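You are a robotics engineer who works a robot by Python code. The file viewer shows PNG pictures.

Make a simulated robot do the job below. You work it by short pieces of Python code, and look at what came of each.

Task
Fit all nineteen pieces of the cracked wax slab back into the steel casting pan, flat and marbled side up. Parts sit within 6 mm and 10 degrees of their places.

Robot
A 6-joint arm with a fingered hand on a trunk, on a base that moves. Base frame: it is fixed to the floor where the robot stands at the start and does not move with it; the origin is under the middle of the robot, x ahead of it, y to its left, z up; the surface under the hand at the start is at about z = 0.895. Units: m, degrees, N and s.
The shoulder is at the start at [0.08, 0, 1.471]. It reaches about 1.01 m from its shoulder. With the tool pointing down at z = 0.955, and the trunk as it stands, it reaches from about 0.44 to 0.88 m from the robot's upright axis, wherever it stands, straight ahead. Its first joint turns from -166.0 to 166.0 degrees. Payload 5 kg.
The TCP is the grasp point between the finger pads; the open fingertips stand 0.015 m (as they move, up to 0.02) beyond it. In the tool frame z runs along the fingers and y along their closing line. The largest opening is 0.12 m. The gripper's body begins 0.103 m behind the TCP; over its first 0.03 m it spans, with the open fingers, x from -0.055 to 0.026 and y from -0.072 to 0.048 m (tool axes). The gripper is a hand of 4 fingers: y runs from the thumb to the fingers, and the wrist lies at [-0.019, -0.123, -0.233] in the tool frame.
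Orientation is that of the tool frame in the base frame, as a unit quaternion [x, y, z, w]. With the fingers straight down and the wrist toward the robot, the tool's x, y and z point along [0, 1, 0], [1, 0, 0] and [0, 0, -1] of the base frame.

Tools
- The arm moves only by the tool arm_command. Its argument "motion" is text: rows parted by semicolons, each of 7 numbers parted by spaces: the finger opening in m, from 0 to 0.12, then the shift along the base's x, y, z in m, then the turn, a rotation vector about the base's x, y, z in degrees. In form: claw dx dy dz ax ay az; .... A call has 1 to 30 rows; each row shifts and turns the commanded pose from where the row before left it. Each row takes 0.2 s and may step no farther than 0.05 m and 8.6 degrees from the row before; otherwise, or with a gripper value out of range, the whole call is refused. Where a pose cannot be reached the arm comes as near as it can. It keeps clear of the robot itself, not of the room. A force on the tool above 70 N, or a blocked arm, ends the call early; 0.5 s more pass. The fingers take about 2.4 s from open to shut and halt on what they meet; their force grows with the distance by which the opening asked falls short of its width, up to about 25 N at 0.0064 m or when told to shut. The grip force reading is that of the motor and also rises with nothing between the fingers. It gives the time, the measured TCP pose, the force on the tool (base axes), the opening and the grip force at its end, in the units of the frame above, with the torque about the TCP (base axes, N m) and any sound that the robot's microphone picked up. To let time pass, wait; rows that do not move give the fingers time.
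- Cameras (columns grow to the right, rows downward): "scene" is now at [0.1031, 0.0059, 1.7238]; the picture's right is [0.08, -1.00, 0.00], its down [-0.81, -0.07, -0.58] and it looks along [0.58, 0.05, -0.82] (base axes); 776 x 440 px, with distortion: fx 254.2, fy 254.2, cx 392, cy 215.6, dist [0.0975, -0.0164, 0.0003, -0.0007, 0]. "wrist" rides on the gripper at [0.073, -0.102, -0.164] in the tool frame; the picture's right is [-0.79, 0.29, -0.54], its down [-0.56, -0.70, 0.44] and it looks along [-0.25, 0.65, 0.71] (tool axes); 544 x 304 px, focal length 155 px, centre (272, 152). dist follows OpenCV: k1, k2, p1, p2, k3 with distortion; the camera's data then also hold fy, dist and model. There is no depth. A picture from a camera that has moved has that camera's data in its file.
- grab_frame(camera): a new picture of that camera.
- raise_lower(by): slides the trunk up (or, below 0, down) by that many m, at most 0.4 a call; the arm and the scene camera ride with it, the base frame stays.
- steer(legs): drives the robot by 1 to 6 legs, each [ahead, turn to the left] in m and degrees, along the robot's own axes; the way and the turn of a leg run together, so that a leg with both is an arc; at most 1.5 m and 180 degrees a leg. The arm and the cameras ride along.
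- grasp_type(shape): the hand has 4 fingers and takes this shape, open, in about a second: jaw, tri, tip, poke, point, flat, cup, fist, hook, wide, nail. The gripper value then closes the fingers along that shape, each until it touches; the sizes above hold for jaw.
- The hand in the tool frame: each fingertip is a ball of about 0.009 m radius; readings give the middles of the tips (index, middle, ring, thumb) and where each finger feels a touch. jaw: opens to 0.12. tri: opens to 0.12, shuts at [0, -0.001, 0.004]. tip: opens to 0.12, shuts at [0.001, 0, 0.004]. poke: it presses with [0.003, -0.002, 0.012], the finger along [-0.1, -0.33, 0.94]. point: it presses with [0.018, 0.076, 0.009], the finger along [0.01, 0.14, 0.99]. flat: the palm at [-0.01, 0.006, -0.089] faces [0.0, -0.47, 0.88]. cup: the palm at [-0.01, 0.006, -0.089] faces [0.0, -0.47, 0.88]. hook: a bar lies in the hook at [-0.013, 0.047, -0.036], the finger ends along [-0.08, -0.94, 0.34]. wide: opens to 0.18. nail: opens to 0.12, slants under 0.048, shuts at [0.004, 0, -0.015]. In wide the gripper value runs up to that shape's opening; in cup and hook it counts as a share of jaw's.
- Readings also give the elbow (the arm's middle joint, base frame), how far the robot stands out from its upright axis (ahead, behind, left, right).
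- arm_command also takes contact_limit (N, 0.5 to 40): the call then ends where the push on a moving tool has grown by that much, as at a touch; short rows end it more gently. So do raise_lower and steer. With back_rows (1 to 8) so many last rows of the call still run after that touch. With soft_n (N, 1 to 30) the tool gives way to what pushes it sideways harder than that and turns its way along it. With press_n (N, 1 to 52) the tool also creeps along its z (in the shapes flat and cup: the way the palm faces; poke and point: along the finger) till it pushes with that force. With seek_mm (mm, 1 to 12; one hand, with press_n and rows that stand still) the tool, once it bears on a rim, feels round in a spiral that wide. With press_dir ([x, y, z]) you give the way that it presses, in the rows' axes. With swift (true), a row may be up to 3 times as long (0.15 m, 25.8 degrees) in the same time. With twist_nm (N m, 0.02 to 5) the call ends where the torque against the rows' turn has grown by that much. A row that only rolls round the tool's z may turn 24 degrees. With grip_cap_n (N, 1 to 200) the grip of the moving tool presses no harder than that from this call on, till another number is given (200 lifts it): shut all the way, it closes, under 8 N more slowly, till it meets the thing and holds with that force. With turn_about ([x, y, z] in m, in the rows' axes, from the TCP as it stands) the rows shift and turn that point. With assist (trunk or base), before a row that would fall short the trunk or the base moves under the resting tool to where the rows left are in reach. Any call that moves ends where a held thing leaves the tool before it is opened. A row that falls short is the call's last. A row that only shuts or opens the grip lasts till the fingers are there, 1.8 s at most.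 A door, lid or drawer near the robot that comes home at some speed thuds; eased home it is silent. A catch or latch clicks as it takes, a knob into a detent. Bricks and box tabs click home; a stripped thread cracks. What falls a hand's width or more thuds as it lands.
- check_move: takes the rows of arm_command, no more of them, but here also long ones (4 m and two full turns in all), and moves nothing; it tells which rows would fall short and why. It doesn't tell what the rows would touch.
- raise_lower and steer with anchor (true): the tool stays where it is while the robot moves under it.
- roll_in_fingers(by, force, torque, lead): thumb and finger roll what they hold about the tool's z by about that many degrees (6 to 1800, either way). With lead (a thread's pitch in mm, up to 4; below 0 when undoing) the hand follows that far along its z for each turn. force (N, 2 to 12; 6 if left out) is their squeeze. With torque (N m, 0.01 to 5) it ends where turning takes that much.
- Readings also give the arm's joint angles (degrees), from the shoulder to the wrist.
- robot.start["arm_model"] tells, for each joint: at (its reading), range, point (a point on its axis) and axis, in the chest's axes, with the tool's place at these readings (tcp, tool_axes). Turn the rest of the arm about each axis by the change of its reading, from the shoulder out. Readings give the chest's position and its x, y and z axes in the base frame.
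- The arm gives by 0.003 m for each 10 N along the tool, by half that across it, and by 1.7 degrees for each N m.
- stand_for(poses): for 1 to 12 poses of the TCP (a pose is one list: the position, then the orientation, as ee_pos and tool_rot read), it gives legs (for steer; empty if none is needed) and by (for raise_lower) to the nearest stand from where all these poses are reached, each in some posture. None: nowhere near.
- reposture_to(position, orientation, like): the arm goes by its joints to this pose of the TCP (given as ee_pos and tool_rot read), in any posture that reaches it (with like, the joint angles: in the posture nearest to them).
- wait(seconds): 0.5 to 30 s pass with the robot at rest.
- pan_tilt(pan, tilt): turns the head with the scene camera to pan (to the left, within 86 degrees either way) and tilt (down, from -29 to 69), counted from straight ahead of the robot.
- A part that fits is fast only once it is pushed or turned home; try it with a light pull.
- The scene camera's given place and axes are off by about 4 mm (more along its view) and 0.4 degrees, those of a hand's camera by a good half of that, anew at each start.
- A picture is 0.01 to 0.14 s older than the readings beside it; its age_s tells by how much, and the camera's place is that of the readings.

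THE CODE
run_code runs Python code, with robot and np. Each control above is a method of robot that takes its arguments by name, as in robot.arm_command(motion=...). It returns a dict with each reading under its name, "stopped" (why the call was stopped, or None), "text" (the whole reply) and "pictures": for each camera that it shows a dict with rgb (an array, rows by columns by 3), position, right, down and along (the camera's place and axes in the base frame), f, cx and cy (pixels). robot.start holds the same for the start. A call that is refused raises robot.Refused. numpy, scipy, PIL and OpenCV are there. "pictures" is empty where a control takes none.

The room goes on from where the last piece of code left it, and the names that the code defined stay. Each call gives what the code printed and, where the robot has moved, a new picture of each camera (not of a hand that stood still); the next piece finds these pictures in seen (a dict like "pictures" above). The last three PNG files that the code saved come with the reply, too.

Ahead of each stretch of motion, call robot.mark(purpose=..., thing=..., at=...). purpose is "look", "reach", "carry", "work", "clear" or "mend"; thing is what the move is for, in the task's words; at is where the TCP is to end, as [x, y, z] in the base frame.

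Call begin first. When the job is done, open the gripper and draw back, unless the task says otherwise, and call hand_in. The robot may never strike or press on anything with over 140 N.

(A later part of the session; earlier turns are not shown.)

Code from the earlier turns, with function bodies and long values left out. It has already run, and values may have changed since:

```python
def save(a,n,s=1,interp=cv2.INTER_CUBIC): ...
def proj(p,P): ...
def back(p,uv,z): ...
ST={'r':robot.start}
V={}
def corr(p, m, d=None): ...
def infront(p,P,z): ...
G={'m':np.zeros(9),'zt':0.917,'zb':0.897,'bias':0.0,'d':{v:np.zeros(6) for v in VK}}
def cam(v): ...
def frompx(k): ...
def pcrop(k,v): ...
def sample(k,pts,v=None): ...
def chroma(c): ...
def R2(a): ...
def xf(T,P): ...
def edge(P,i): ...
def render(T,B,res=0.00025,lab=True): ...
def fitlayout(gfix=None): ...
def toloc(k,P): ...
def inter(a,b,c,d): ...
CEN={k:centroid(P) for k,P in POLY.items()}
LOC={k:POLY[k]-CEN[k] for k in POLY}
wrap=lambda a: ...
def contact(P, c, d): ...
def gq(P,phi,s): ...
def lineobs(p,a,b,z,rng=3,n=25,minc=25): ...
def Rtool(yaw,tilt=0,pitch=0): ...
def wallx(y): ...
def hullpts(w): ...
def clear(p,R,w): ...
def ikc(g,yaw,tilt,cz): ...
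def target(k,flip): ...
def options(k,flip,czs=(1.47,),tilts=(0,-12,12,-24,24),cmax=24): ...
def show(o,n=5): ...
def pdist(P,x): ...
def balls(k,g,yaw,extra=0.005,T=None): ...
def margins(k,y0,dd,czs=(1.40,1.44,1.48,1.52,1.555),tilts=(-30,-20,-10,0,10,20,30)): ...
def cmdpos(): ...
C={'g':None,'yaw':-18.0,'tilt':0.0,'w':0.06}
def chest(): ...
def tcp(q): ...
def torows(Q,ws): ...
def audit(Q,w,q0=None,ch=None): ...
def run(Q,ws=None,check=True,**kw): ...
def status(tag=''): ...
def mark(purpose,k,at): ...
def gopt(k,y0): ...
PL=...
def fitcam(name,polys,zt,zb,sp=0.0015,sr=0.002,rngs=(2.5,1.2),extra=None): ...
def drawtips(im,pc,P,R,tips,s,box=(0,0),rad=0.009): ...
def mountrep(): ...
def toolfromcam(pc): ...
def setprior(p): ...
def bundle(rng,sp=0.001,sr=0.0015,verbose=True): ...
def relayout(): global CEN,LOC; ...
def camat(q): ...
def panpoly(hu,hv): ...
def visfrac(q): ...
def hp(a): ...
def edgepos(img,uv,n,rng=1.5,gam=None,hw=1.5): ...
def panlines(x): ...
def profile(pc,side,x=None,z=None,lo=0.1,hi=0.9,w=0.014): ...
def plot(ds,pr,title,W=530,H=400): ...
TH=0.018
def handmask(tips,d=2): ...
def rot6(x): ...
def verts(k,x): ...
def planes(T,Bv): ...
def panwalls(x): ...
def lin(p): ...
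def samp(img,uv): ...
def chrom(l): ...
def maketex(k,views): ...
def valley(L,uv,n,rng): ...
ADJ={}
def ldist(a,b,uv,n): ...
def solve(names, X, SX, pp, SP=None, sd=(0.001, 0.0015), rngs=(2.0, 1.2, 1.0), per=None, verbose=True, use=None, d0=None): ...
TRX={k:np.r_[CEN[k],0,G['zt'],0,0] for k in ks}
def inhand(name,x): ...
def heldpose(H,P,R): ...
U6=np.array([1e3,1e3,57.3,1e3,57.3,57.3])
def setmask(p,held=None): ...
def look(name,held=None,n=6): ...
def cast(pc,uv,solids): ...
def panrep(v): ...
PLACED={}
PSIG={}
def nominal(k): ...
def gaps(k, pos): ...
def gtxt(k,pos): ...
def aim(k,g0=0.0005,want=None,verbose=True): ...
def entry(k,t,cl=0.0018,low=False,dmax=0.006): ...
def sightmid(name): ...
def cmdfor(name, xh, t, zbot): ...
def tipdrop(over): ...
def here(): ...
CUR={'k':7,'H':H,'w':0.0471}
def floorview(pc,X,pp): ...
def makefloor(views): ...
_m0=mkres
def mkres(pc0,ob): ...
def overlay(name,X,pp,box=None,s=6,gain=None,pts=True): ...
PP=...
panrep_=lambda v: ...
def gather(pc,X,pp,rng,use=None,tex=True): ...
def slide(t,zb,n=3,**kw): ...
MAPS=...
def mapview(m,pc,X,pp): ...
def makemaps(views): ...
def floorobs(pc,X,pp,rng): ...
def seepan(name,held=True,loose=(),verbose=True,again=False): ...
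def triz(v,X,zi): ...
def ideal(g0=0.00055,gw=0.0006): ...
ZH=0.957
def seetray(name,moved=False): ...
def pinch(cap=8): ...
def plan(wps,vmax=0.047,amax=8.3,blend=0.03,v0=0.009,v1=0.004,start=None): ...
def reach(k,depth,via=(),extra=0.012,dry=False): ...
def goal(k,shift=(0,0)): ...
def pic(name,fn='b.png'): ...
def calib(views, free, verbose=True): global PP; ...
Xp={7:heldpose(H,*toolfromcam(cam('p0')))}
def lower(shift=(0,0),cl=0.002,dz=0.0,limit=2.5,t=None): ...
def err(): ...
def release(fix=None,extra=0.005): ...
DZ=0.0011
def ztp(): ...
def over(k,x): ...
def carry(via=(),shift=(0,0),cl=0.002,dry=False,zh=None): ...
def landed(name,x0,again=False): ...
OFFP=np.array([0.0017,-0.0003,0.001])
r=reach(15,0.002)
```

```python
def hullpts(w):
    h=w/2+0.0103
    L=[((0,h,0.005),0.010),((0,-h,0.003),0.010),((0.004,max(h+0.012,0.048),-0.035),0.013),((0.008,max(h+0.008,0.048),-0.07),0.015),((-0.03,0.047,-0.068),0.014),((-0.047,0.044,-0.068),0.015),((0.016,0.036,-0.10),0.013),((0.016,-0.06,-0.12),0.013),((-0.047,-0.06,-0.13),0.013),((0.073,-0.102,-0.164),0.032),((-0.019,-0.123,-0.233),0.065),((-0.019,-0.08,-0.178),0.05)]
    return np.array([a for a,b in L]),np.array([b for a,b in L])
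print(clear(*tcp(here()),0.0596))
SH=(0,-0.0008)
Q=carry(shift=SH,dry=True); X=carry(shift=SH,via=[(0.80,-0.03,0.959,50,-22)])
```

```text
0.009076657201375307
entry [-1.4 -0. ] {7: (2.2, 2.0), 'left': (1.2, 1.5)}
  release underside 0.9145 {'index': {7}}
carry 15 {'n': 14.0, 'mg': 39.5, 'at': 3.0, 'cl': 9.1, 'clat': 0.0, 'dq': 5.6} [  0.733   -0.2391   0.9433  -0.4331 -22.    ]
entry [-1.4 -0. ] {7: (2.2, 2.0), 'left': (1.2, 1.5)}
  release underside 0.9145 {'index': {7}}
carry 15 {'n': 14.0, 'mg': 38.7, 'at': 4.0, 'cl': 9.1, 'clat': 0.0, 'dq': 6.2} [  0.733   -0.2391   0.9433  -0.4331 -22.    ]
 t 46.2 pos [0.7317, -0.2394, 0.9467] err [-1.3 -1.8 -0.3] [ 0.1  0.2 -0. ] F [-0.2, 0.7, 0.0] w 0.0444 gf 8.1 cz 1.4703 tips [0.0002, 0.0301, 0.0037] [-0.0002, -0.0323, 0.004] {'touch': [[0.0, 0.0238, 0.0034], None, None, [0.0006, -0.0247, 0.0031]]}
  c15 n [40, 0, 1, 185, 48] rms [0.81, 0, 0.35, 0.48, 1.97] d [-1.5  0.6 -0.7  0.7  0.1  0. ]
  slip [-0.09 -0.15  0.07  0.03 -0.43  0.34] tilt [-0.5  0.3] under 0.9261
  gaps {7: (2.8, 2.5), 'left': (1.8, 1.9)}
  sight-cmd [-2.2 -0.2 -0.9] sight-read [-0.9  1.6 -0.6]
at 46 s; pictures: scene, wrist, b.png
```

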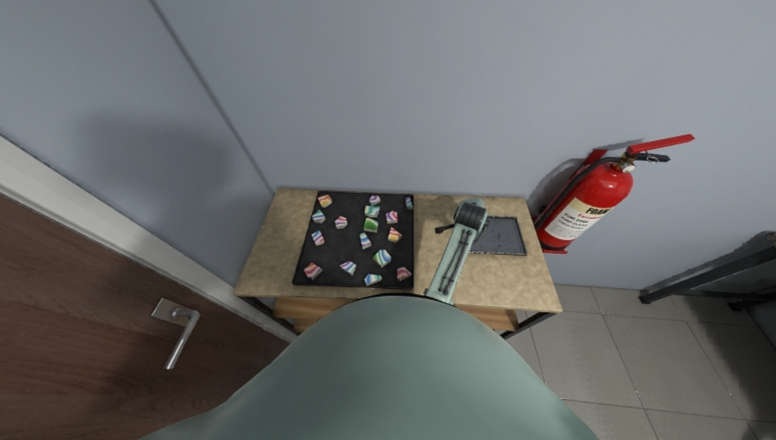

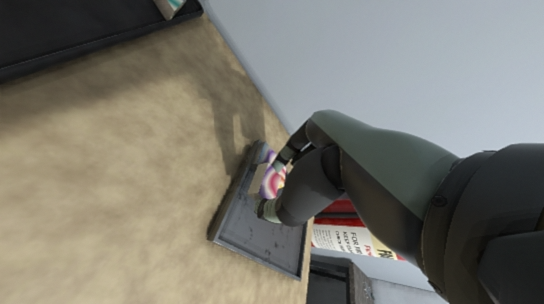

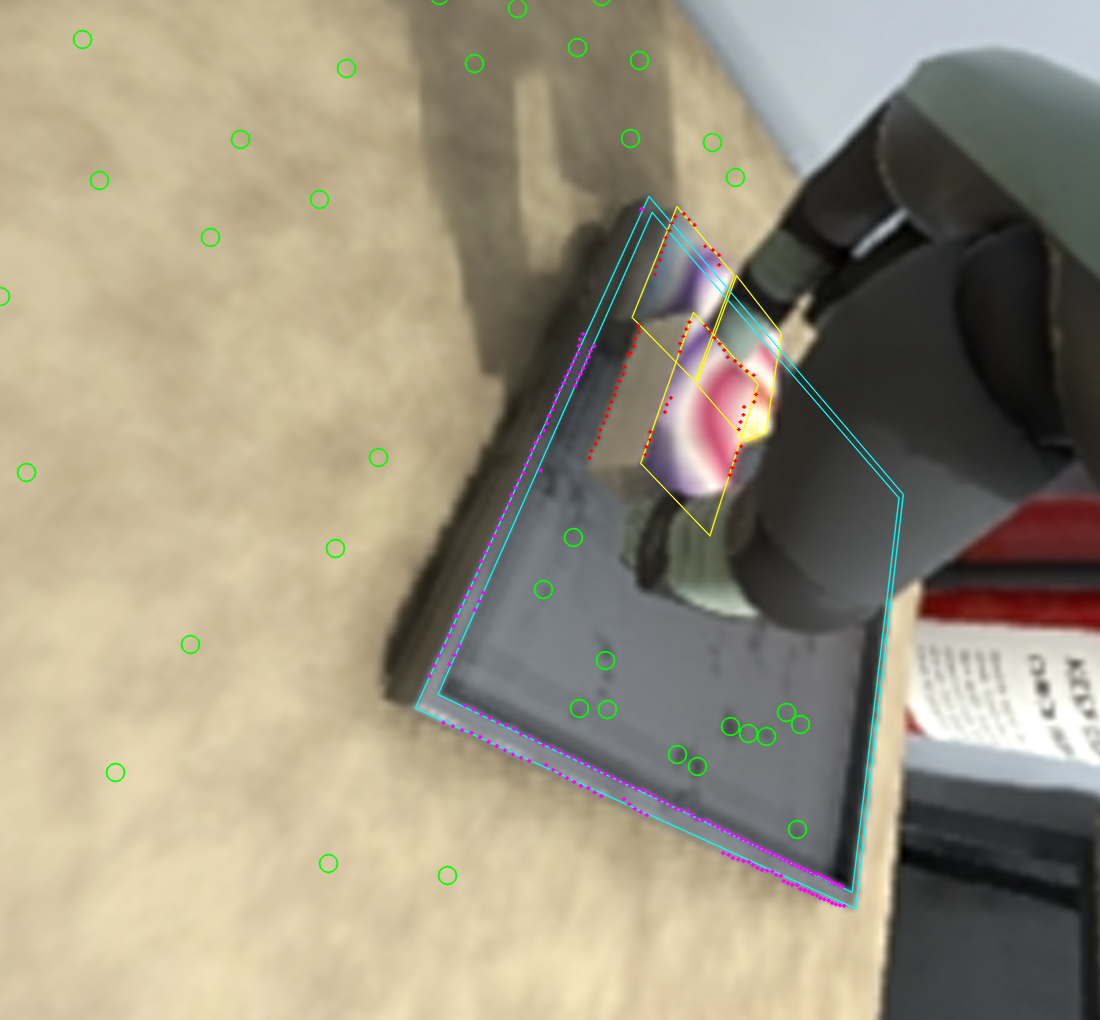

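```python
X=lower(shift=(0,-0.001))
```

```text
entry [-1.4 -0. ] {7: (2.3, 2.0), 'left': (1.4, 1.7)}
  underside 0.9145 {'index': {7}} gaps at goal {7: (0.9, 0.6), 'left': (1.4, 1.7)}
STOPPED time_s: 47.7
ee_pos: [0.7335, -0.2383, 0.9364]
tool_rot: [0.697, 0.691, -0.135, 0.135]
force: [-0.3, -0.3, 3.0]
torque: [0.01, -0.09, 0.02]
gripper_width: 0.0448
grip_force: 7.1
shape: tip
fingertips: [[0.0002, 0.0301, 0.0037], [-0.0123, -0.0033, -0.0696], [-0.0326, -0.0048, -0.0783], [-0.0002, -0.0323, 0.004]]
touch: [[0.0007, 0.0264, 0.0071], -, -, [0.0002, -0.0237, 0.0034]]
joint angles: [21.7, 11.8, 0.0, 98.2, -3.7, -67.9, -28.6]
elbow: [0.3028, -0.0432, 1.0808]
joints allow a turn about the tool's z of: [170.0, -140.0]
trunk travel left (down, up): [-0.75, 0.09]
robot x, y, heading: [0.1093, 0.0013, -0.1]
stands out: [0.686, 0.296, 0.338, 0.338]
chest position: [0.1096, -0.001, 1.4703]
chest axes: [[1.0, 0.0, 0.0002], [0.0, 1.0, 0.0], [-0.0002, 0.0, 1.0]]
head pan, tilt: [4.6, 54.7]
stopped in row 5: the force on the tool changed by as much as was asked; the commanded pose now lies on the row's line, as far along as the tool got
 t 47.7 pos [0.7335, -0.2383, 0.9364] err [-1.5 -0.7  1. ] [-0.  -0.1 -0.1] F [-0.3, -0.3, 3.0] w 0.0448 gf 7.1 cz 1.4703 tips [0.0002, 0.0301, 0.0037] [-0.0002, -0.0323, 0.004] {'touch': [[0.0007, 0.0264, 0.0071], None, None, [0.0002, -0.0237, 0.0034]], 'stopped in row 5': "the force on the tool changed by as much as was asked; the commanded pose now lies on the row's line, as far along as the tool got"}
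  s15 n [29, 0, 1, 185, 38] rms [0.69, 0, 0.19, 0.52, 1.99] d [-1.8  1.2  0.8  0.2  0.3  1.5]
  slip [-0.02 -0.14 -0.11  0.05 -0.44  0.1 ] tilt [-0.6 -0.2] under 0.9167
  gaps {7: (0.8, 0.5), 'left': (0.6, 0.8)}
  sight-cmd [-2.4  1.   1.2] sight-read [-1.   1.7  0.2]
  to go x,y,turn,z [ 0.1 -0.8  0.1 -2.2]
at 48 s; pictures: scene, wrist, b.png
```

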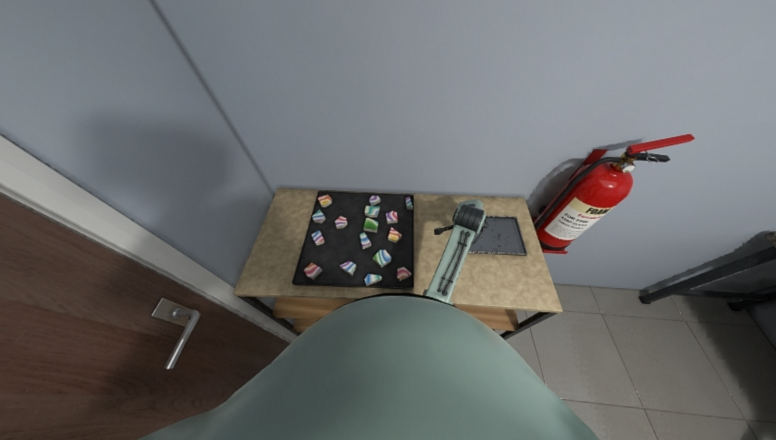

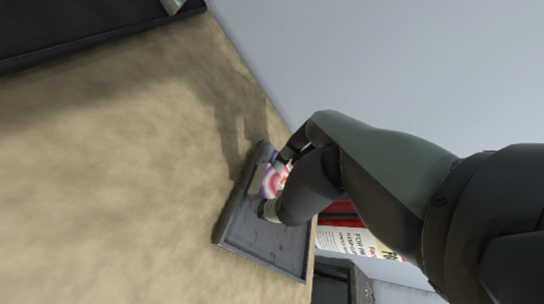

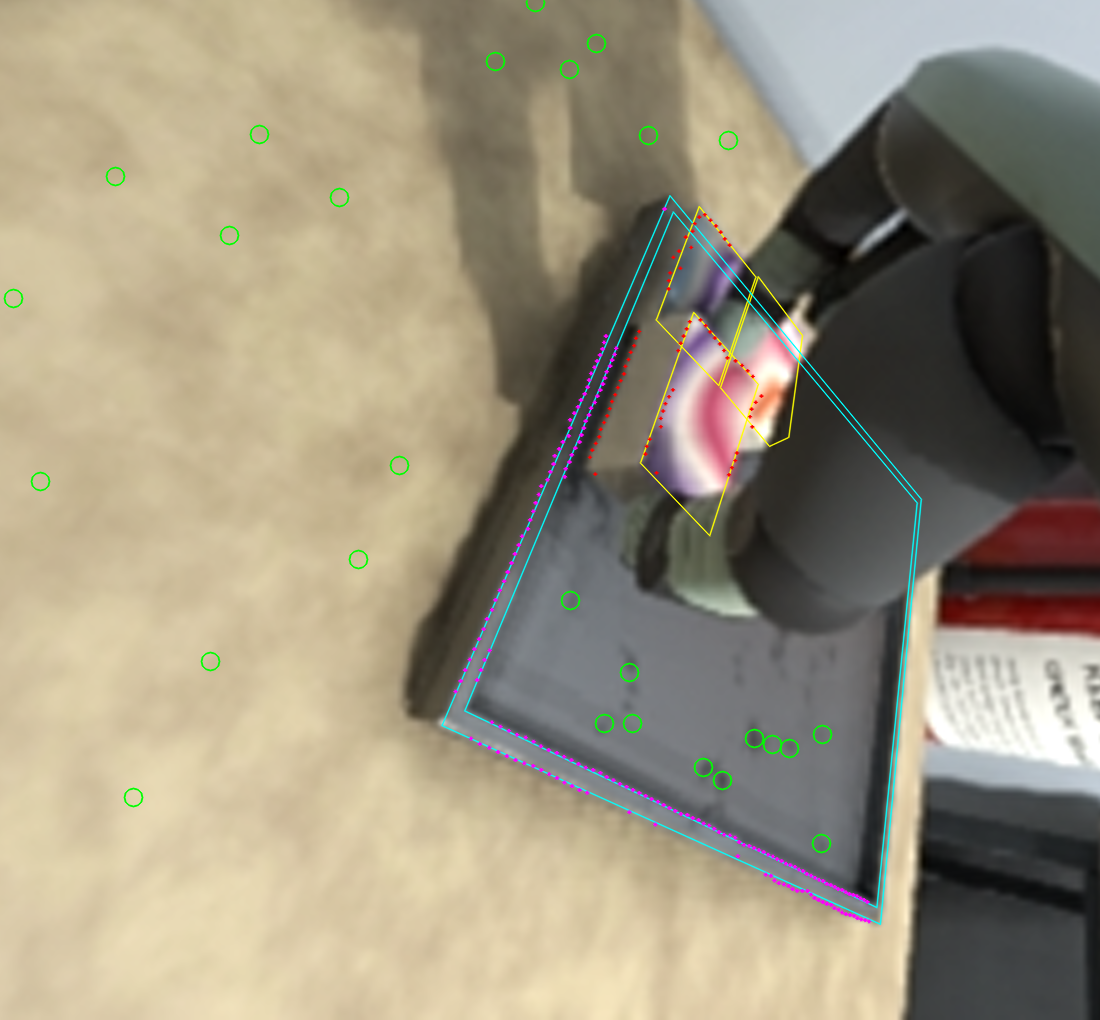

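```python
X=release(fix=(0.0,-0.8,0,1.0)); print(gtxt(7,PLACED))
```

```text
t 49.4 pos [0.7335, -0.2388, 0.9372] err [-1.5 -0.4  0.8] [-0.  -0.1 -0.1] F [-0.4, -0.2, 2.8] w 0.0519 gf 0.2 cz 1.4703 tips [0.0004, 0.0342, 0.004] [-0.0002, -0.0355, 0.0024] {'mean force': [-0.44, 0.27, 2.97], 'touch': [[0.0028, 0.0369, 0.0153], None, None, None]}
  r15 n [69, 2, 2, 169, 39] rms [1.32, 1.77, 0.35, 0.48, 1.57] d [-2.1  0.8 -0.4  0.2  0.6  1.4]
  moved {15: [-0.2, -0.0, 0.4]}
  sight-cmd [-2.8  0.8 -0.1] sight-read [-1.3  1.2 -0.9]
  landed 15 shift [-1.5 -1.8 -0.2] free fit dz,tilt [ 0.1 -0.3  0.2] +- [1.2 0.8 1.1] gaps {7: (2.7, 2.2), 'left': (3.3, 3.3)} off nominal [-0.5 -2.7] -0.6
{5: (0.8, 0.9), 15: (2.2, 2.7), 'left': (0.7, 1.3), 'back': (0.6, 0.5)}
at 49 s; pictures: scene, wrist, b.png
```

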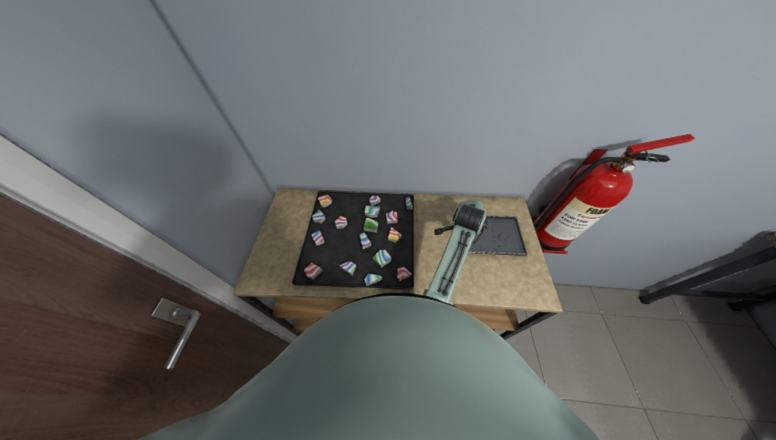

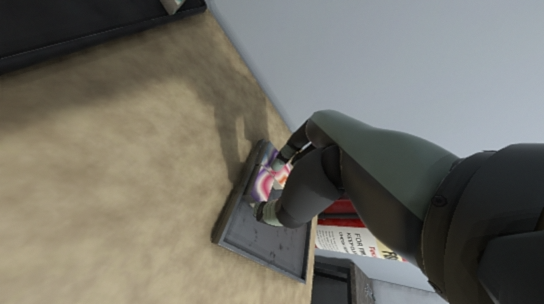

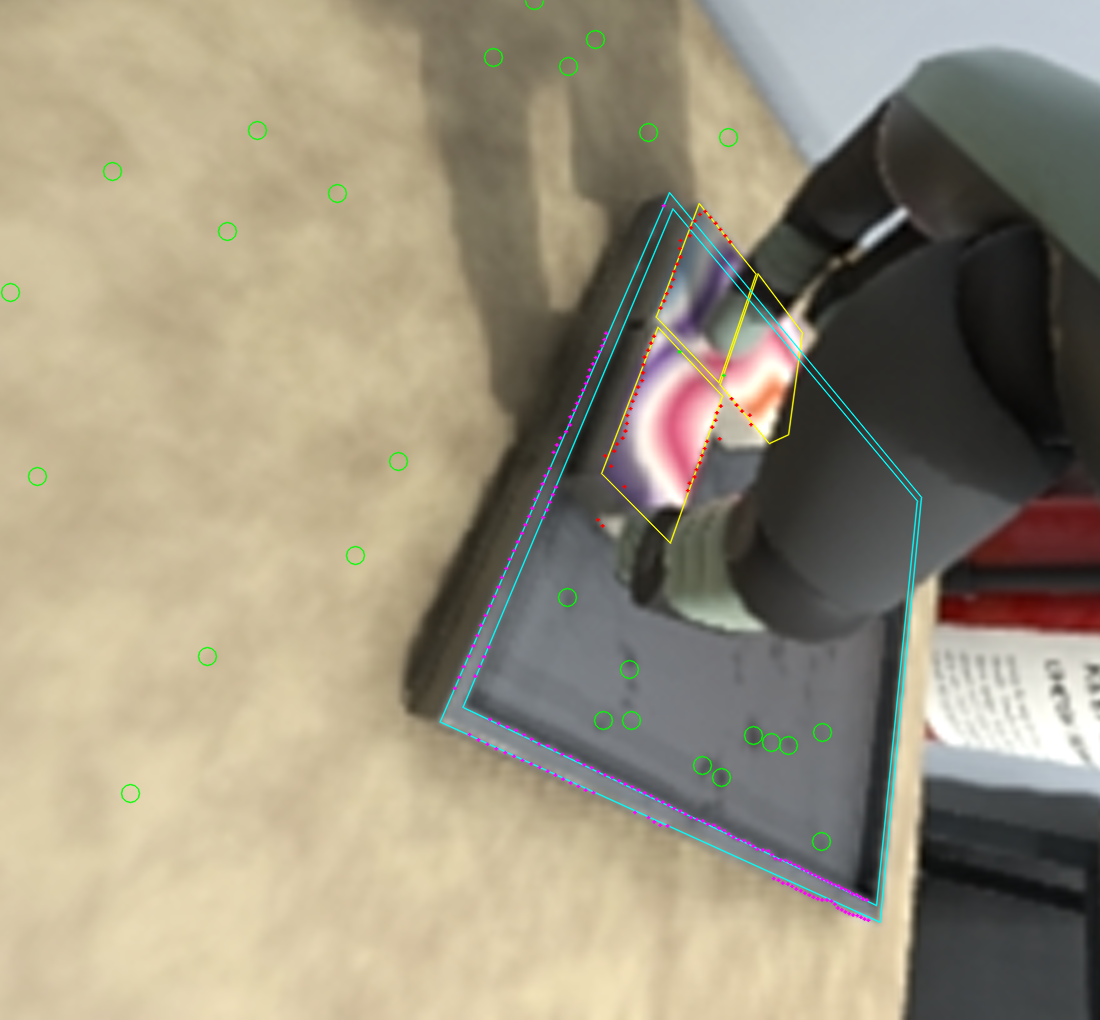

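```python
def calib(views,free,verbose=True):
    global PP,DZ
    names=list(views); F={}; LM={}; p0=cam('p0')
    for v in names:
        lin(V[v]); X,use=views[v]; ob=gather(cam(v),X,PP,1.3,use); F[v]=_m0(cam(v),ob[:4]); fo=ob[4] if v!='p0' else []
        LM[v]=(np.array([proj(p0,x[0]) for x in fo]).reshape(-1,2),np.array([7 if abs(x[0][2]-PP[7])<1e-6 else 8 for x in fo],int),np.array([x[1] for x in fo]).reshape(-1,2),np.array([x[2] for x in fo]))
    keys=list(free); x0=np.r_[PP,ztp(),np.concatenate([G['d'][v] for v in names]),np.concatenate([views[free[q][1][-1]][0][free[q][0]][:3] for q in keys])]; o=10+6*len(names)
    def rv(x,v):
        pp=x[:9]; D=dict(zip(names,x[10:o].reshape(-1,6))); c0=corr(V['p0'],G['m'],D['p0']); pc=corr(V[v],G['m'],D[v]); X=dict(views[v][0])
        for j,q in enumerate(keys):
            if v in free[q][1]: X[free[q][0]]=np.r_[x[o+3*j:o+3*j+3],x[9],0,0]
        r=F[v](pc,X,pp); u0,zi,u,w=LM[v]
        if len(u0): r.append(((proj(pc,back(c0,u0,pp[zi]))-u)*w[:,None]/0.2).ravel())
        r.append(2*D[v]/np.r_[[0.0012]*2,0.0007,[0.0018]*3]); return np.concatenate(r)
    x=x0.copy(); pr=np.r_[np.zeros(o),np.tile([0.003,0.003,0.05],len(keys))**-2.0]
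    for it in range(4):
        A=np.diag(pr); b=pr*(x-x0)
        for i,v in enumerate(names):
            f=rv(x,v); cols=list(range(16))+(list(range(10+6*i,16+6*i)) if i else [])+[o+3*j+c for j,q in enumerate(keys) if v in free[q][1] for c in range(3)]; J=np.zeros((len(f),len(x)))
            for c in cols: y=x.copy(); y[c]+=2e-5; J[:,c]=(rv(y,v)-f)/2e-5
            w=0.25/(1+(f/1.5)**2); A+=J.T@(J*w[:,None]); b+=J.T@(w*f)
        x=x-np.linalg.solve(A,b)
    sd=np.sqrt(np.diag(np.linalg.inv(A))); PP=x[:9].copy(); DZ=x[9]-TH-PP[7]
    for v,d in zip(names,x[10:o].reshape(-1,6)): G['d'][v]=d.copy()
    print('pan',PP[:2].round(4),round(np.degrees(PP[2]),2),(PP[3:5]*2000).round(2),PP[5:].round(4),'top %.4f'%x[9],'sd',(sd[3:10]*1e3).round(2))
    if verbose:
        for v in names: print('  ',v,(G['d'][v]*1e3).round(1))
    return {q:np.r_[x[o+3*j:o+3*j+3],x[9],0,0] for j,q in enumerate(keys)}
CUR15=dict(CUR); T15={**TRX,15:CUR['tray']}; T5={**T15,5:np.r_[CEN[5],0,G['zt'],0,0]}
def vw(v,held=None):
    X={j:x for j,x in V[v]['X'].items()}; return (X,[j for j in X if j!=held])
views={'p0':({**T5,**Xp},list(T5)),'4':(T5,list(T5)),'5':(T5,list(T5)),'r7':vw('r7'),'c5':vw('c5',5),'r5':vw('r5'),'c15':vw('c15',15),'r15':vw('r15')}
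FREE={'7a':(7,['r7','c5']),'7b':(7,['r5','c15']),'5':(5,['r5','c15','r15']),'7c':(7,['r15']),'15':(15,['r15'])}
out=calib(views,FREE); PLACED.update({7:out['7c'],5:out['5'],15:out['15']})
for k in PLACED: print(k,gtxt(k,PLACED))
makemaps([('p0',Xp)]); IDEAL=ideal()
```

```text
pan [ 0.7329 -0.3213] -87.95 [200.9 151.4] [0.0041 0.9096 0.9011 0.8942] top 0.9206 sd [0.27 0.52 0.09 0.29 0.23 0.16 0.27]
   p0 [-2.2  0.8  0.2  0.7 -0.9  0.5]
   4 [ 0.7  1.2  0.7  0.4 -0.   0.5]
   5 [-0.   1.1 -0.6 -0.8 -0.4 -0.6]
   r7 [-2.4  0.8  0.1  0.3 -1.9  0.7]
   c5 [-1.9  0.2 -1.  -0.6 -0.8  1.8]
   r5 [-2.3  0.2 -0.2  1.1 -0.9  1.5]
   c15 [-1.7  0.6 -0.7  0.9 -0.3  0. ]
   r15 [-2.4  0.8 -0.5  0.3 -0.2  1.4]
7 {5: (0.7, 1.0), 15: (2.2, 2.8), 'left': (0.6, 1.2), 'back': (0.8, 0.7)}
5 {7: (1.0, 0.7), 'back': (1.2, -0.2)}
15 {7: (2.8, 2.2), 'left': (3.1, 3.0)}
at 49 s; pictures: none, as the robot has not moved
```

```python
NAIL={'index':0.0118,'thumb':0.0115}
def over(k,x):
    m=sightmid(CUR['view']); P,R=toolfromcam(cam(CUR['view'])); tips=ST['r']['fingertips']; xh=CUR['x']; zb=PP[7]+DZ+0.0012; out={}
    for nm,i in (('index',0),('thumb',3)):
        c=P+R@np.array(tips[i]); d=(c-m)[:2]; d/=np.linalg.norm(d); hgt=c[2]-(xh[3]-TH); rr=NAIL[nm]
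        for ex in (0,0.003,0.006,0.008):
            b=x[:2]+R2(x[2]-xh[2])@(c[:2]+d*ex-xh[:2]); loc=np.abs((b-PP[:2])@R2(PP[2]))-PP[3:5]
            obst=[(j,max(0,pdist(xf(PLACED[j][:3],LOC[j]),b)-0.003),ztp()) for j in PLACED]+[('rim',max(0,abs(loc.max()-PP[5]/2)-PP[5]/2-0.003),PP[6])]
            for j,dd,top in obst:
                if dd<0.009:
                    z=top+rr*np.sqrt(1-(dd/0.009)**2)-hgt; out[nm]=out.get(nm,set())|{j}; zb=max(zb,z+0.0009)
    return zb,out
OFFT=np.array([0.0008,0.0011,0.0]); OFFP=np.array([0.002,-0.0003,0.0008])
r=reach(17,0.002); X=pinch()
Q=carry(dry=True)
```

```text
reach 17 {'n': 11.0, 'mg': 20.8, 'at': 8.0, 'cl': 124.0, 'clat': 0.0, 'dq': 9.9} g 11 38 open 0.0526
 t 52.0 pos [0.6901, 0.0372, 0.9206] err [-1.3 -0.8  0.8] [-0.  -0.1  0. ] F [0.0, 0.5, 0.4] w 0.0533 gf 0.1 cz 1.4703 tips [0.0006, 0.0347, 0.004] [-0.0002, -0.0355, 0.0024] {}
  o17 n [951, 0, 10, 0, 0] rms [0.72, 0, 1.34, 0, 0] d [-0.5  1.6 -1.  -1.6  1.6 -1. ]
  sight-cmd [-1.5  0.9 -0.4] sight-read [-0.2  1.7 -1.2]
  correct [ 0.7 -2.   0.4]
 t 53.7 pos [0.6911, 0.0352, 0.9209] err [-1.  -0.9  0.6] [ 0.  -0.   0.1] F [-0.5, 0.0, 0.7] w 0.0358 gf 8.1 cz 1.4703 tips [0.001, 0.026, 0.0047] [0.0001, -0.0266, 0.0029] {'touch': [[0.0026, 0.0183, 0.0034], None, None, [0.0013, -0.0184, 0.0024]]}
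  g17 n [948, 0, 10, 0, 0] rms [0.69, 0, 1.33, 0, 0] d [-1.2  1.5 -0.4 -2.3  0.2 -1.3]
  sight-cmd [-2.   0.7  0.3] sight-read [-1.   1.6 -0.4]
  piece moved [ 1.44 -0.27  0.27] +- [0.09 0.18 0.42]
  in hand [1.2 3.5 2.2] depth index, thumb [2.3, 0.3]
entry [-1.6 -4.3] {5: (2.2, 2.0), 15: (2.0, 2.4)}
  release underside 0.9176 {'index': {15}}
carry 17 {'n': 20.0, 'mg': 6.5, 'at': 18.0, 'cl': 83.8, 'clat': 20.0, 'dq': 12.7} [  0.7379  -0.2795   0.9436  98.523  -18.    ]
at 54 s; pictures: scene, wrist, a.png
```

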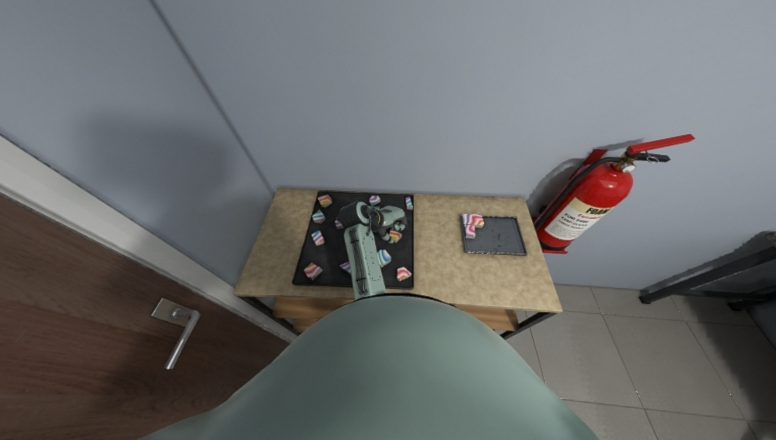

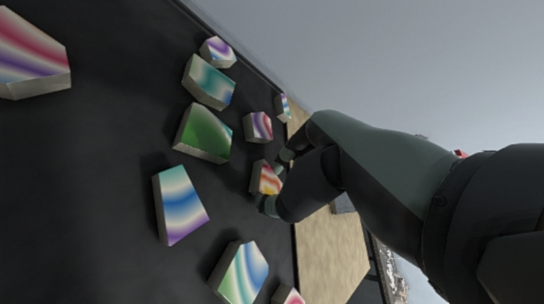

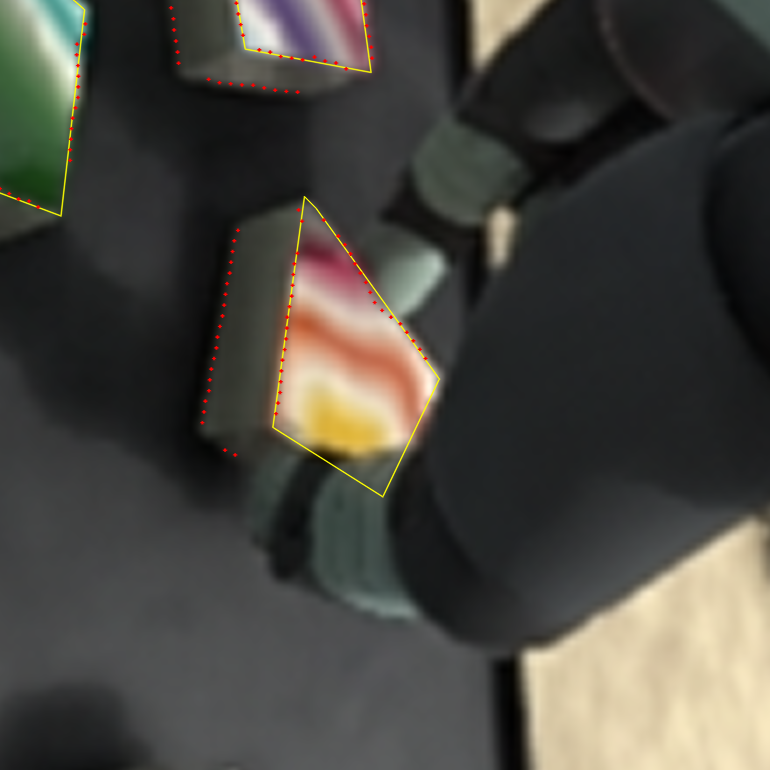

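```python
X=carry()
```

```text
entry [-1.6 -4.3] {5: (2.2, 2.0), 15: (2.0, 2.4)}
  release underside 0.9176 {'index': {15}}
carry 17 {'n': 20.0, 'mg': 6.5, 'at': 18.0, 'cl': 83.8, 'clat': 20.0, 'dq': 12.7} [  0.7379  -0.2795   0.9436  98.523  -18.    ]
 t 58.2 pos [0.7367, -0.2801, 0.9469] err [-0.  -0.4 -0.6] [-0.1  0.2 -0.2] F [0.0, 0.5, -0.8] w 0.0332 gf 8.3 cz 1.4703 tips [-0.0003, 0.0259, 0.0055] [0.0005, -0.0253, 0.0027] {'touch': [[0.0016, 0.0193, 0.004], None, None, [0.0013, -0.0186, 0.0037]]}
  c17 n [185, 0, 7, 193, 33] rms [1.12, 0, 0.34, 0.5, 1.28] d [-1.4 -1.  -0.3 -1.   0.8  1. ]
  slip [-0.37 -0.15  0.41 -0.09 -0.63  0.54] tilt [-0.8  0.8] under 0.926
  gaps {5: (2.0, 1.8), 15: (3.5, 4.1)}
  sight-cmd [-1.6 -1.3 -0.8] sight-read [-1.6 -0.9 -0.3]
at 58 s; pictures: scene, wrist, b.png
```

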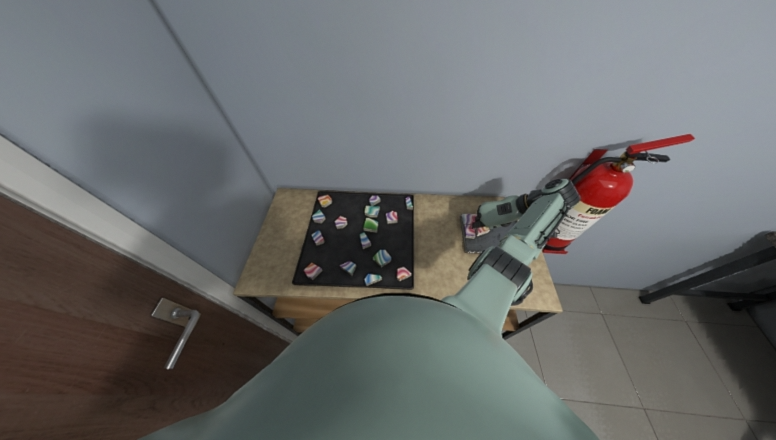

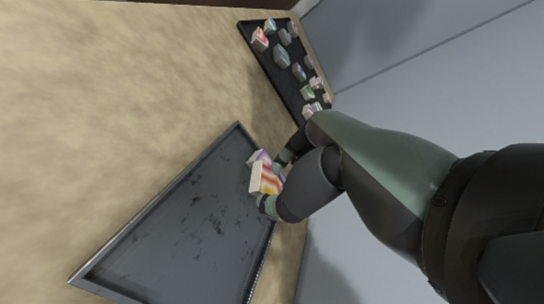

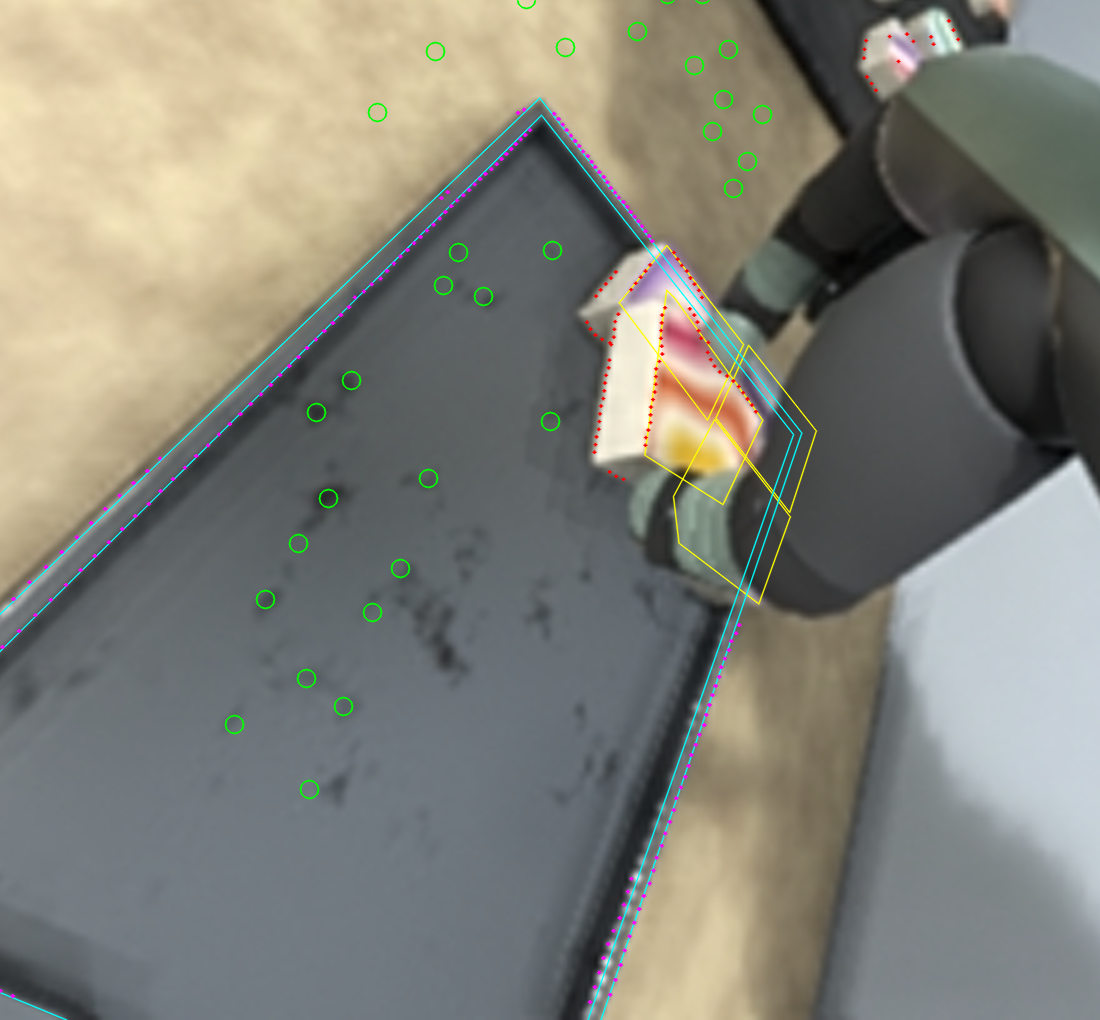

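```python
views['c17']=vw('c17',17); FREE.update({'7c':(7,['r15','c17']),'15':(15,['r15','c17']),'5':(5,['r5','c15','r15','c17'])})
out=calib(views,FREE,verbose=False); PLACED.update({7:out['7c'],5:out['5'],15:out['15']})
for k in PLACED: print(k,gtxt(k,PLACED))
MV=[('p0',Xp),('c5',V['c5']['X']),('c15',V['c15']['X']),('c17',V['c17']['X'])]; MAPS['floor']['n']=60; MAPS['table']['n']=130; makemaps(MV); IDEAL=ideal()
TIPZ={0:0.0047,3:0.0035}
def over(k,x):
    m=sightmid(CUR['view']); P,R=toolfromcam(cam(CUR['view'])); tips=ST['r']['fingertips']; xh=CUR['x']; zb=PP[7]+DZ+0.0012; out={}
    for nm,i in (('index',0),('thumb',3)):
        c=P+R@np.array([0,tips[i][1],TIPZ[i]]); d=(c-m)[:2]; d/=np.linalg.norm(d); hgt=c[2]-(xh[3]-TH); rr=NAIL[nm]
        for ex in (0,0.003,0.006,0.008):
            b=x[:2]+R2(x[2]-xh[2])@(c[:2]+d*ex-xh[:2]); loc=np.abs((b-PP[:2])@R2(PP[2]))-PP[3:5]
            obst=[(j,max(0,pdist(xf(PLACED[j][:3],LOC[j]),b)-0.003),ztp()) for j in PLACED]+[('rim',max(0,abs(loc.max()-PP[5]/2)-PP[5]/2-0.003),PP[6])]
            for j,dd,top in obst:
                if dd<0.009:
                    z=top+rr*np.sqrt(1-(dd/0.009)**2)-hgt; out[nm]=out.get(nm,set())|{j}; zb=max(zb,z+0.0009)
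    return zb,out
X=seepan('c17',again=True); X=lower(dz=-0.0003)
```

```text
pan [ 0.7327 -0.3211] -88.01 [200.6  151.07] [0.0041 0.9098 0.9012 0.8942] top 0.9206 sd [0.15 0.44 0.08 0.26 0.2  0.15 0.22]
7 {5: (0.6, 0.9), 15: (2.2, 2.9), 'left': (0.6, 1.4), 'back': (0.3, 0.4)}
5 {7: (0.9, 0.6), 'back': (0.8, -0.5)}
15 {7: (2.9, 2.2), 'left': (3.1, 3.1)}
  c17 n [184, 0, 7, 194, 71] rms [1.17, 0, 0.33, 0.42, 0.53] d [-1.4 -0.9 -0.7 -0.4  0.5  1. ]
  slip [-0.37 -0.15  0.41 -0.09 -0.64  0.54] tilt [-0.7  0.8] under 0.9258
  gaps {5: (2.0, 1.8), 15: (3.2, 3.9)}
  sight-cmd [-1.6 -1.  -1. ] sight-read [-1.6 -0.7 -0.5]
entry [-1.3 -4.5] {5: (2.3, 2.0), 15: (2.0, 2.5)}
  underside 0.9169 {'index': {15}} gaps at goal {5: (1.2, 0.9), 15: (-2.5, -2.0)}
 t 59.5 pos [0.7364, -0.2745, 0.9386] err [-1.5 -0.7  0.1] [-0.1  0.2  0. ] F [-0.6, -0.6, -0.5] w 0.0319 gf 7.8 cz 1.4703 tips [0.0012, 0.0243, 0.0049] [0.0009, -0.0253, 0.0047] {'touch': [[0.0026, 0.019, 0.0042], None, None, [0.0026, -0.0184, 0.0027]]}
  s17 n [183, 0, 6, 171, 64] rms [1.02, 0, 0.33, 0.47, 1.35] d [-0.7 -0.7 -0.8 -0.7  0.5 -0.5]
  moved {15: [-0.1, 0.4, -0.2]}
  slip [-0.74 -1.25 -0.72 -0.24 -0.17  0.51] tilt [-0.3  0.8] under 0.9169
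  gaps {5: (1.6, 0.9), 15: (-0.7, -0.7)}
  sight-cmd [-1.5 -1.2 -0.9] sight-read [ 0.  -0.5 -0.9]
  to go x,y,turn,z [0.5 1.3 0.8 0. ]
at 59 s; pictures: scene, wrist, b.png
```

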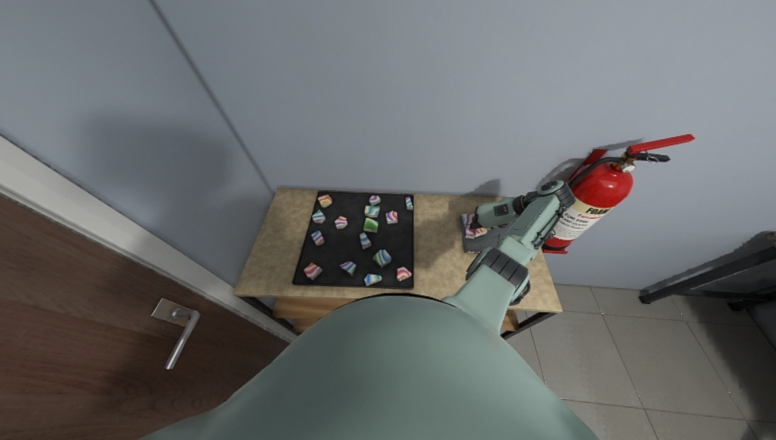

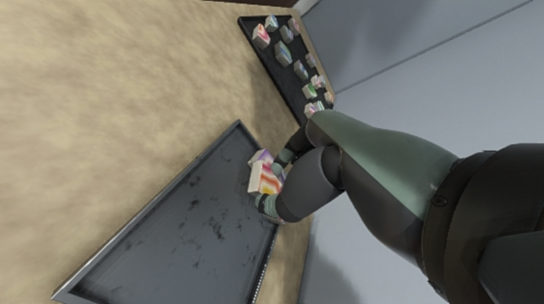

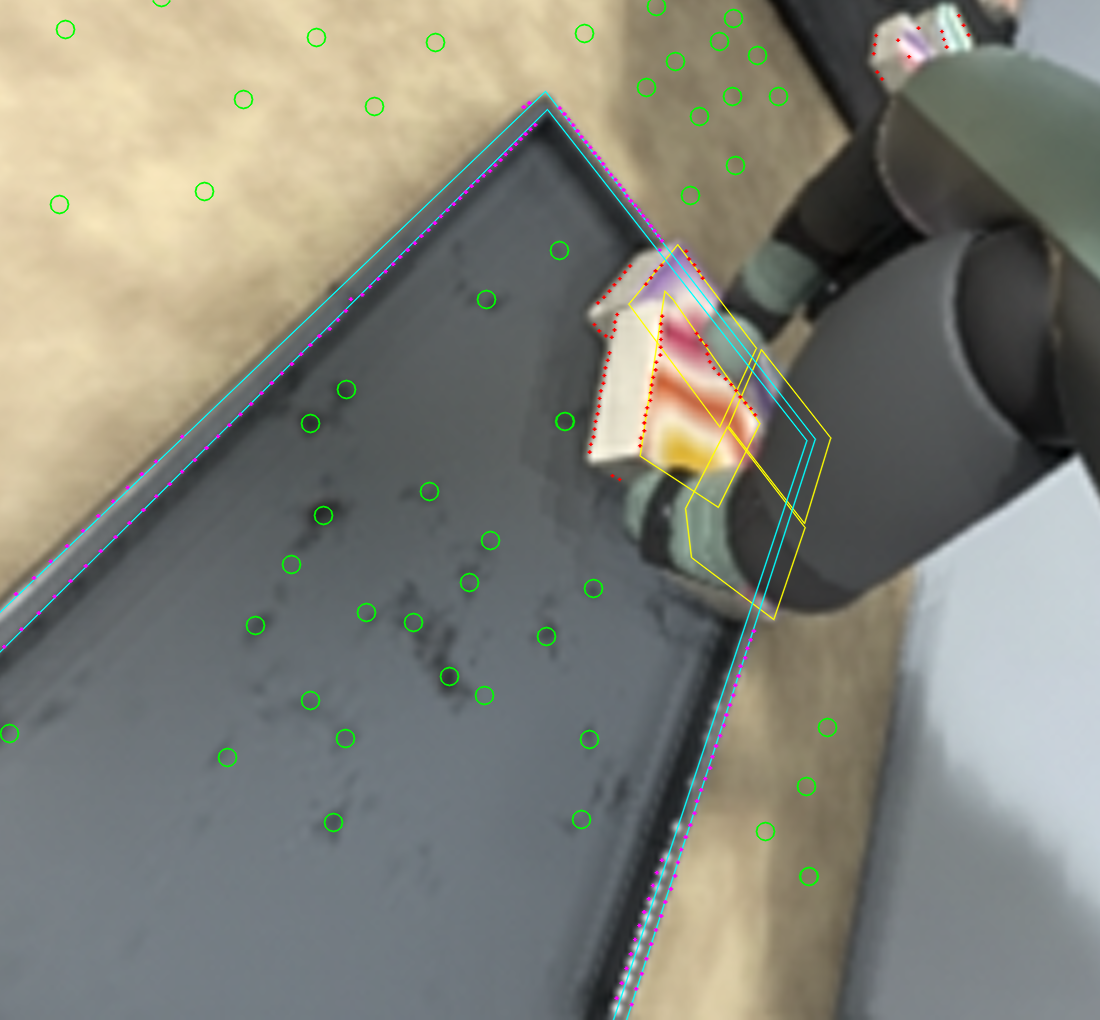

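```python
PSIG[15]=np.array([0.002,0.002,0.03,0,0,0]); X=seepan('s17',again=True); print(gtxt(15,PLACED)); err()
save(np.hstack([V[v]['rgb'][135:215,230:300] for v in ('c17','s17')])*1.2,'a.png',10)
```

```text
s17 n [182, 0, 7, 170, 64] rms [1.02, 0, 0.33, 0.47, 1.35] d [-0.7 -0.7 -0.8 -0.7  0.5 -0.5]
  moved {15: [0.1, 0.3, -0.2]}
  slip [-0.74 -1.25 -0.72 -0.24 -0.17  0.51] tilt [-0.3  0.8] under 0.9169
  gaps {5: (1.6, 0.9), 15: (-0.5, -0.3)}
  sight-cmd [-1.5 -1.2 -0.8] sight-read [ 0.  -0.5 -0.9]
{7: (3.0, 2.1), 'left': (2.7, 2.3)}
  to go x,y,turn,z [0.5 1.3 0.8 0. ]
at 59 s; pictures: a.png
```

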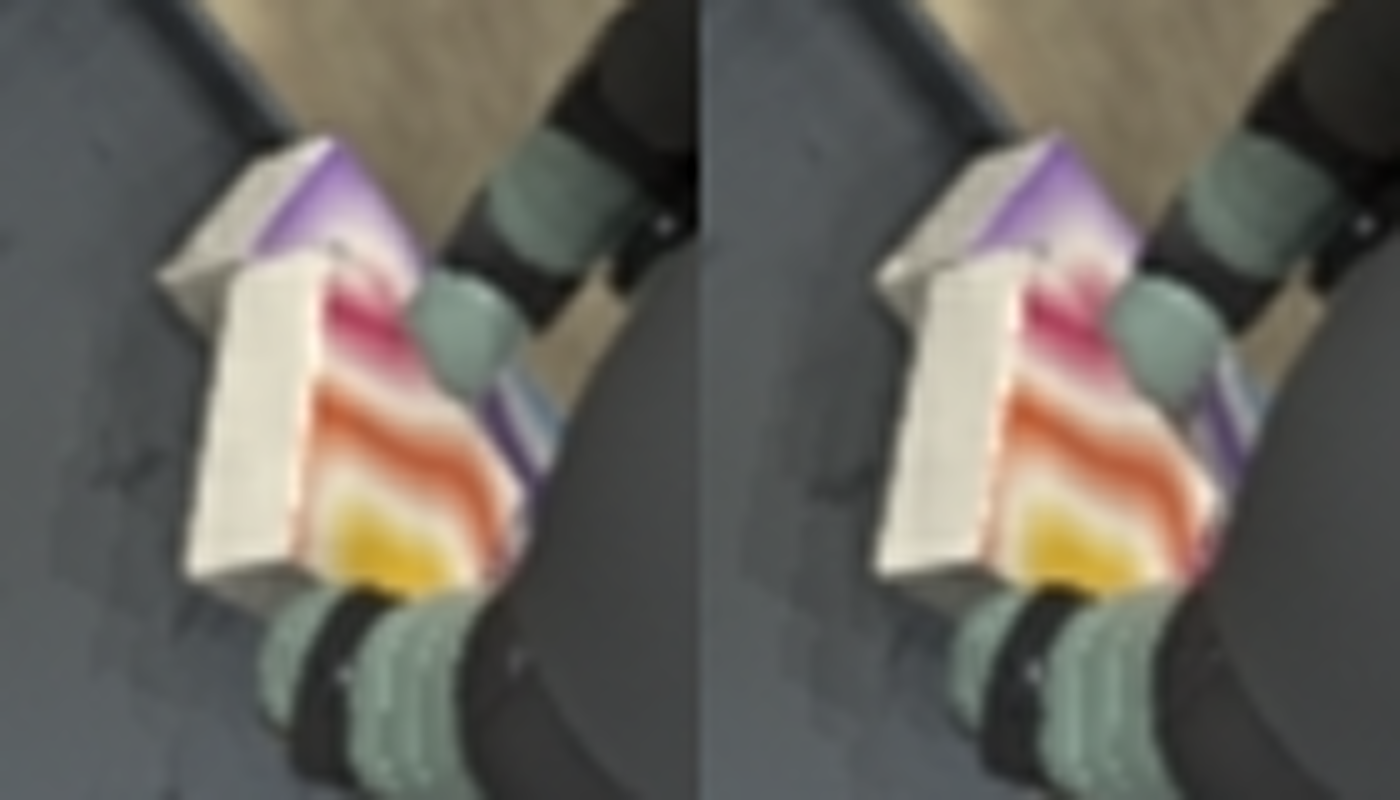

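```python
def push(d,limit=2.0,n=None,tag='p'):
    k=CUR['k']; CUR['H']=inhand(CUR['view'],CUR['x']); h=here(); c=h.copy(); c[:2]+=np.array(d[:2])*1e-3; c[3]+=d[2]; c[2]+=d[3]*1e-3; n=n or max(2,int(np.ceil(np.linalg.norm(d[:2])/1.0)))
    mark('work',k,tcp(c)[0]); r=run(h+(c-h)*np.linspace(0,1,n+1)[:,None],contact_limit=limit); status(); nm='%s%d'%(tag,k)
    for j in PLACED:
        if (j,k) in ADJ: PSIG[j]=np.maximum(PSIG[j],[0.0012,0.0012,0.02,0,0,0])
    X=seepan(nm,loose=[j for j in PLACED if any((j,i) in ADJ and (i,k) in ADJ for i in PLACED)]); pic(nm); err(); return X
X=push((0.6,2.2,0.7,0)); print(gtxt(15,PLACED))
```

```text
t 60.5 pos [0.7384, -0.2727, 0.9379] err [-0.1 -1.  -0.6] [-0.1  0.1 -0.1] F [0.1, -1.2, 0.5] w 0.0319 gf 8.0 cz 1.4703 tips [0.0016, 0.0237, 0.0049] [0.0009, -0.0253, 0.0047] {'touch': [[0.0019, 0.0187, 0.0049], None, None, [0.0019, -0.0196, 0.0031]]}
  p17 n [179, 0, 7, 167, 65] rms [1.03, 0, 0.35, 0.38, 0.87] d [-1.2 -0.  -0.5  0.3  0.9 -0.9]
  moved {15: [0.0, 1.5, -0.6]}
  slip [ 0.03 -0.48  0.45 -0.05  0.06  0.08] tilt [-0.3  0.8] under 0.9169
  gaps {5: (0.7, 0.4), 15: (-2.1, -0.8)}
  sight-cmd [-1.3 -0.6 -0.9] sight-read [-1.1  0.5 -0.2]
  to go x,y,turn,z [-0.3 -1.2  0.1  0.1]
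{7: (3.2, 1.9), 'left': (1.5, 0.6)}
at 61 s; pictures: scene, wrist, b.png
```

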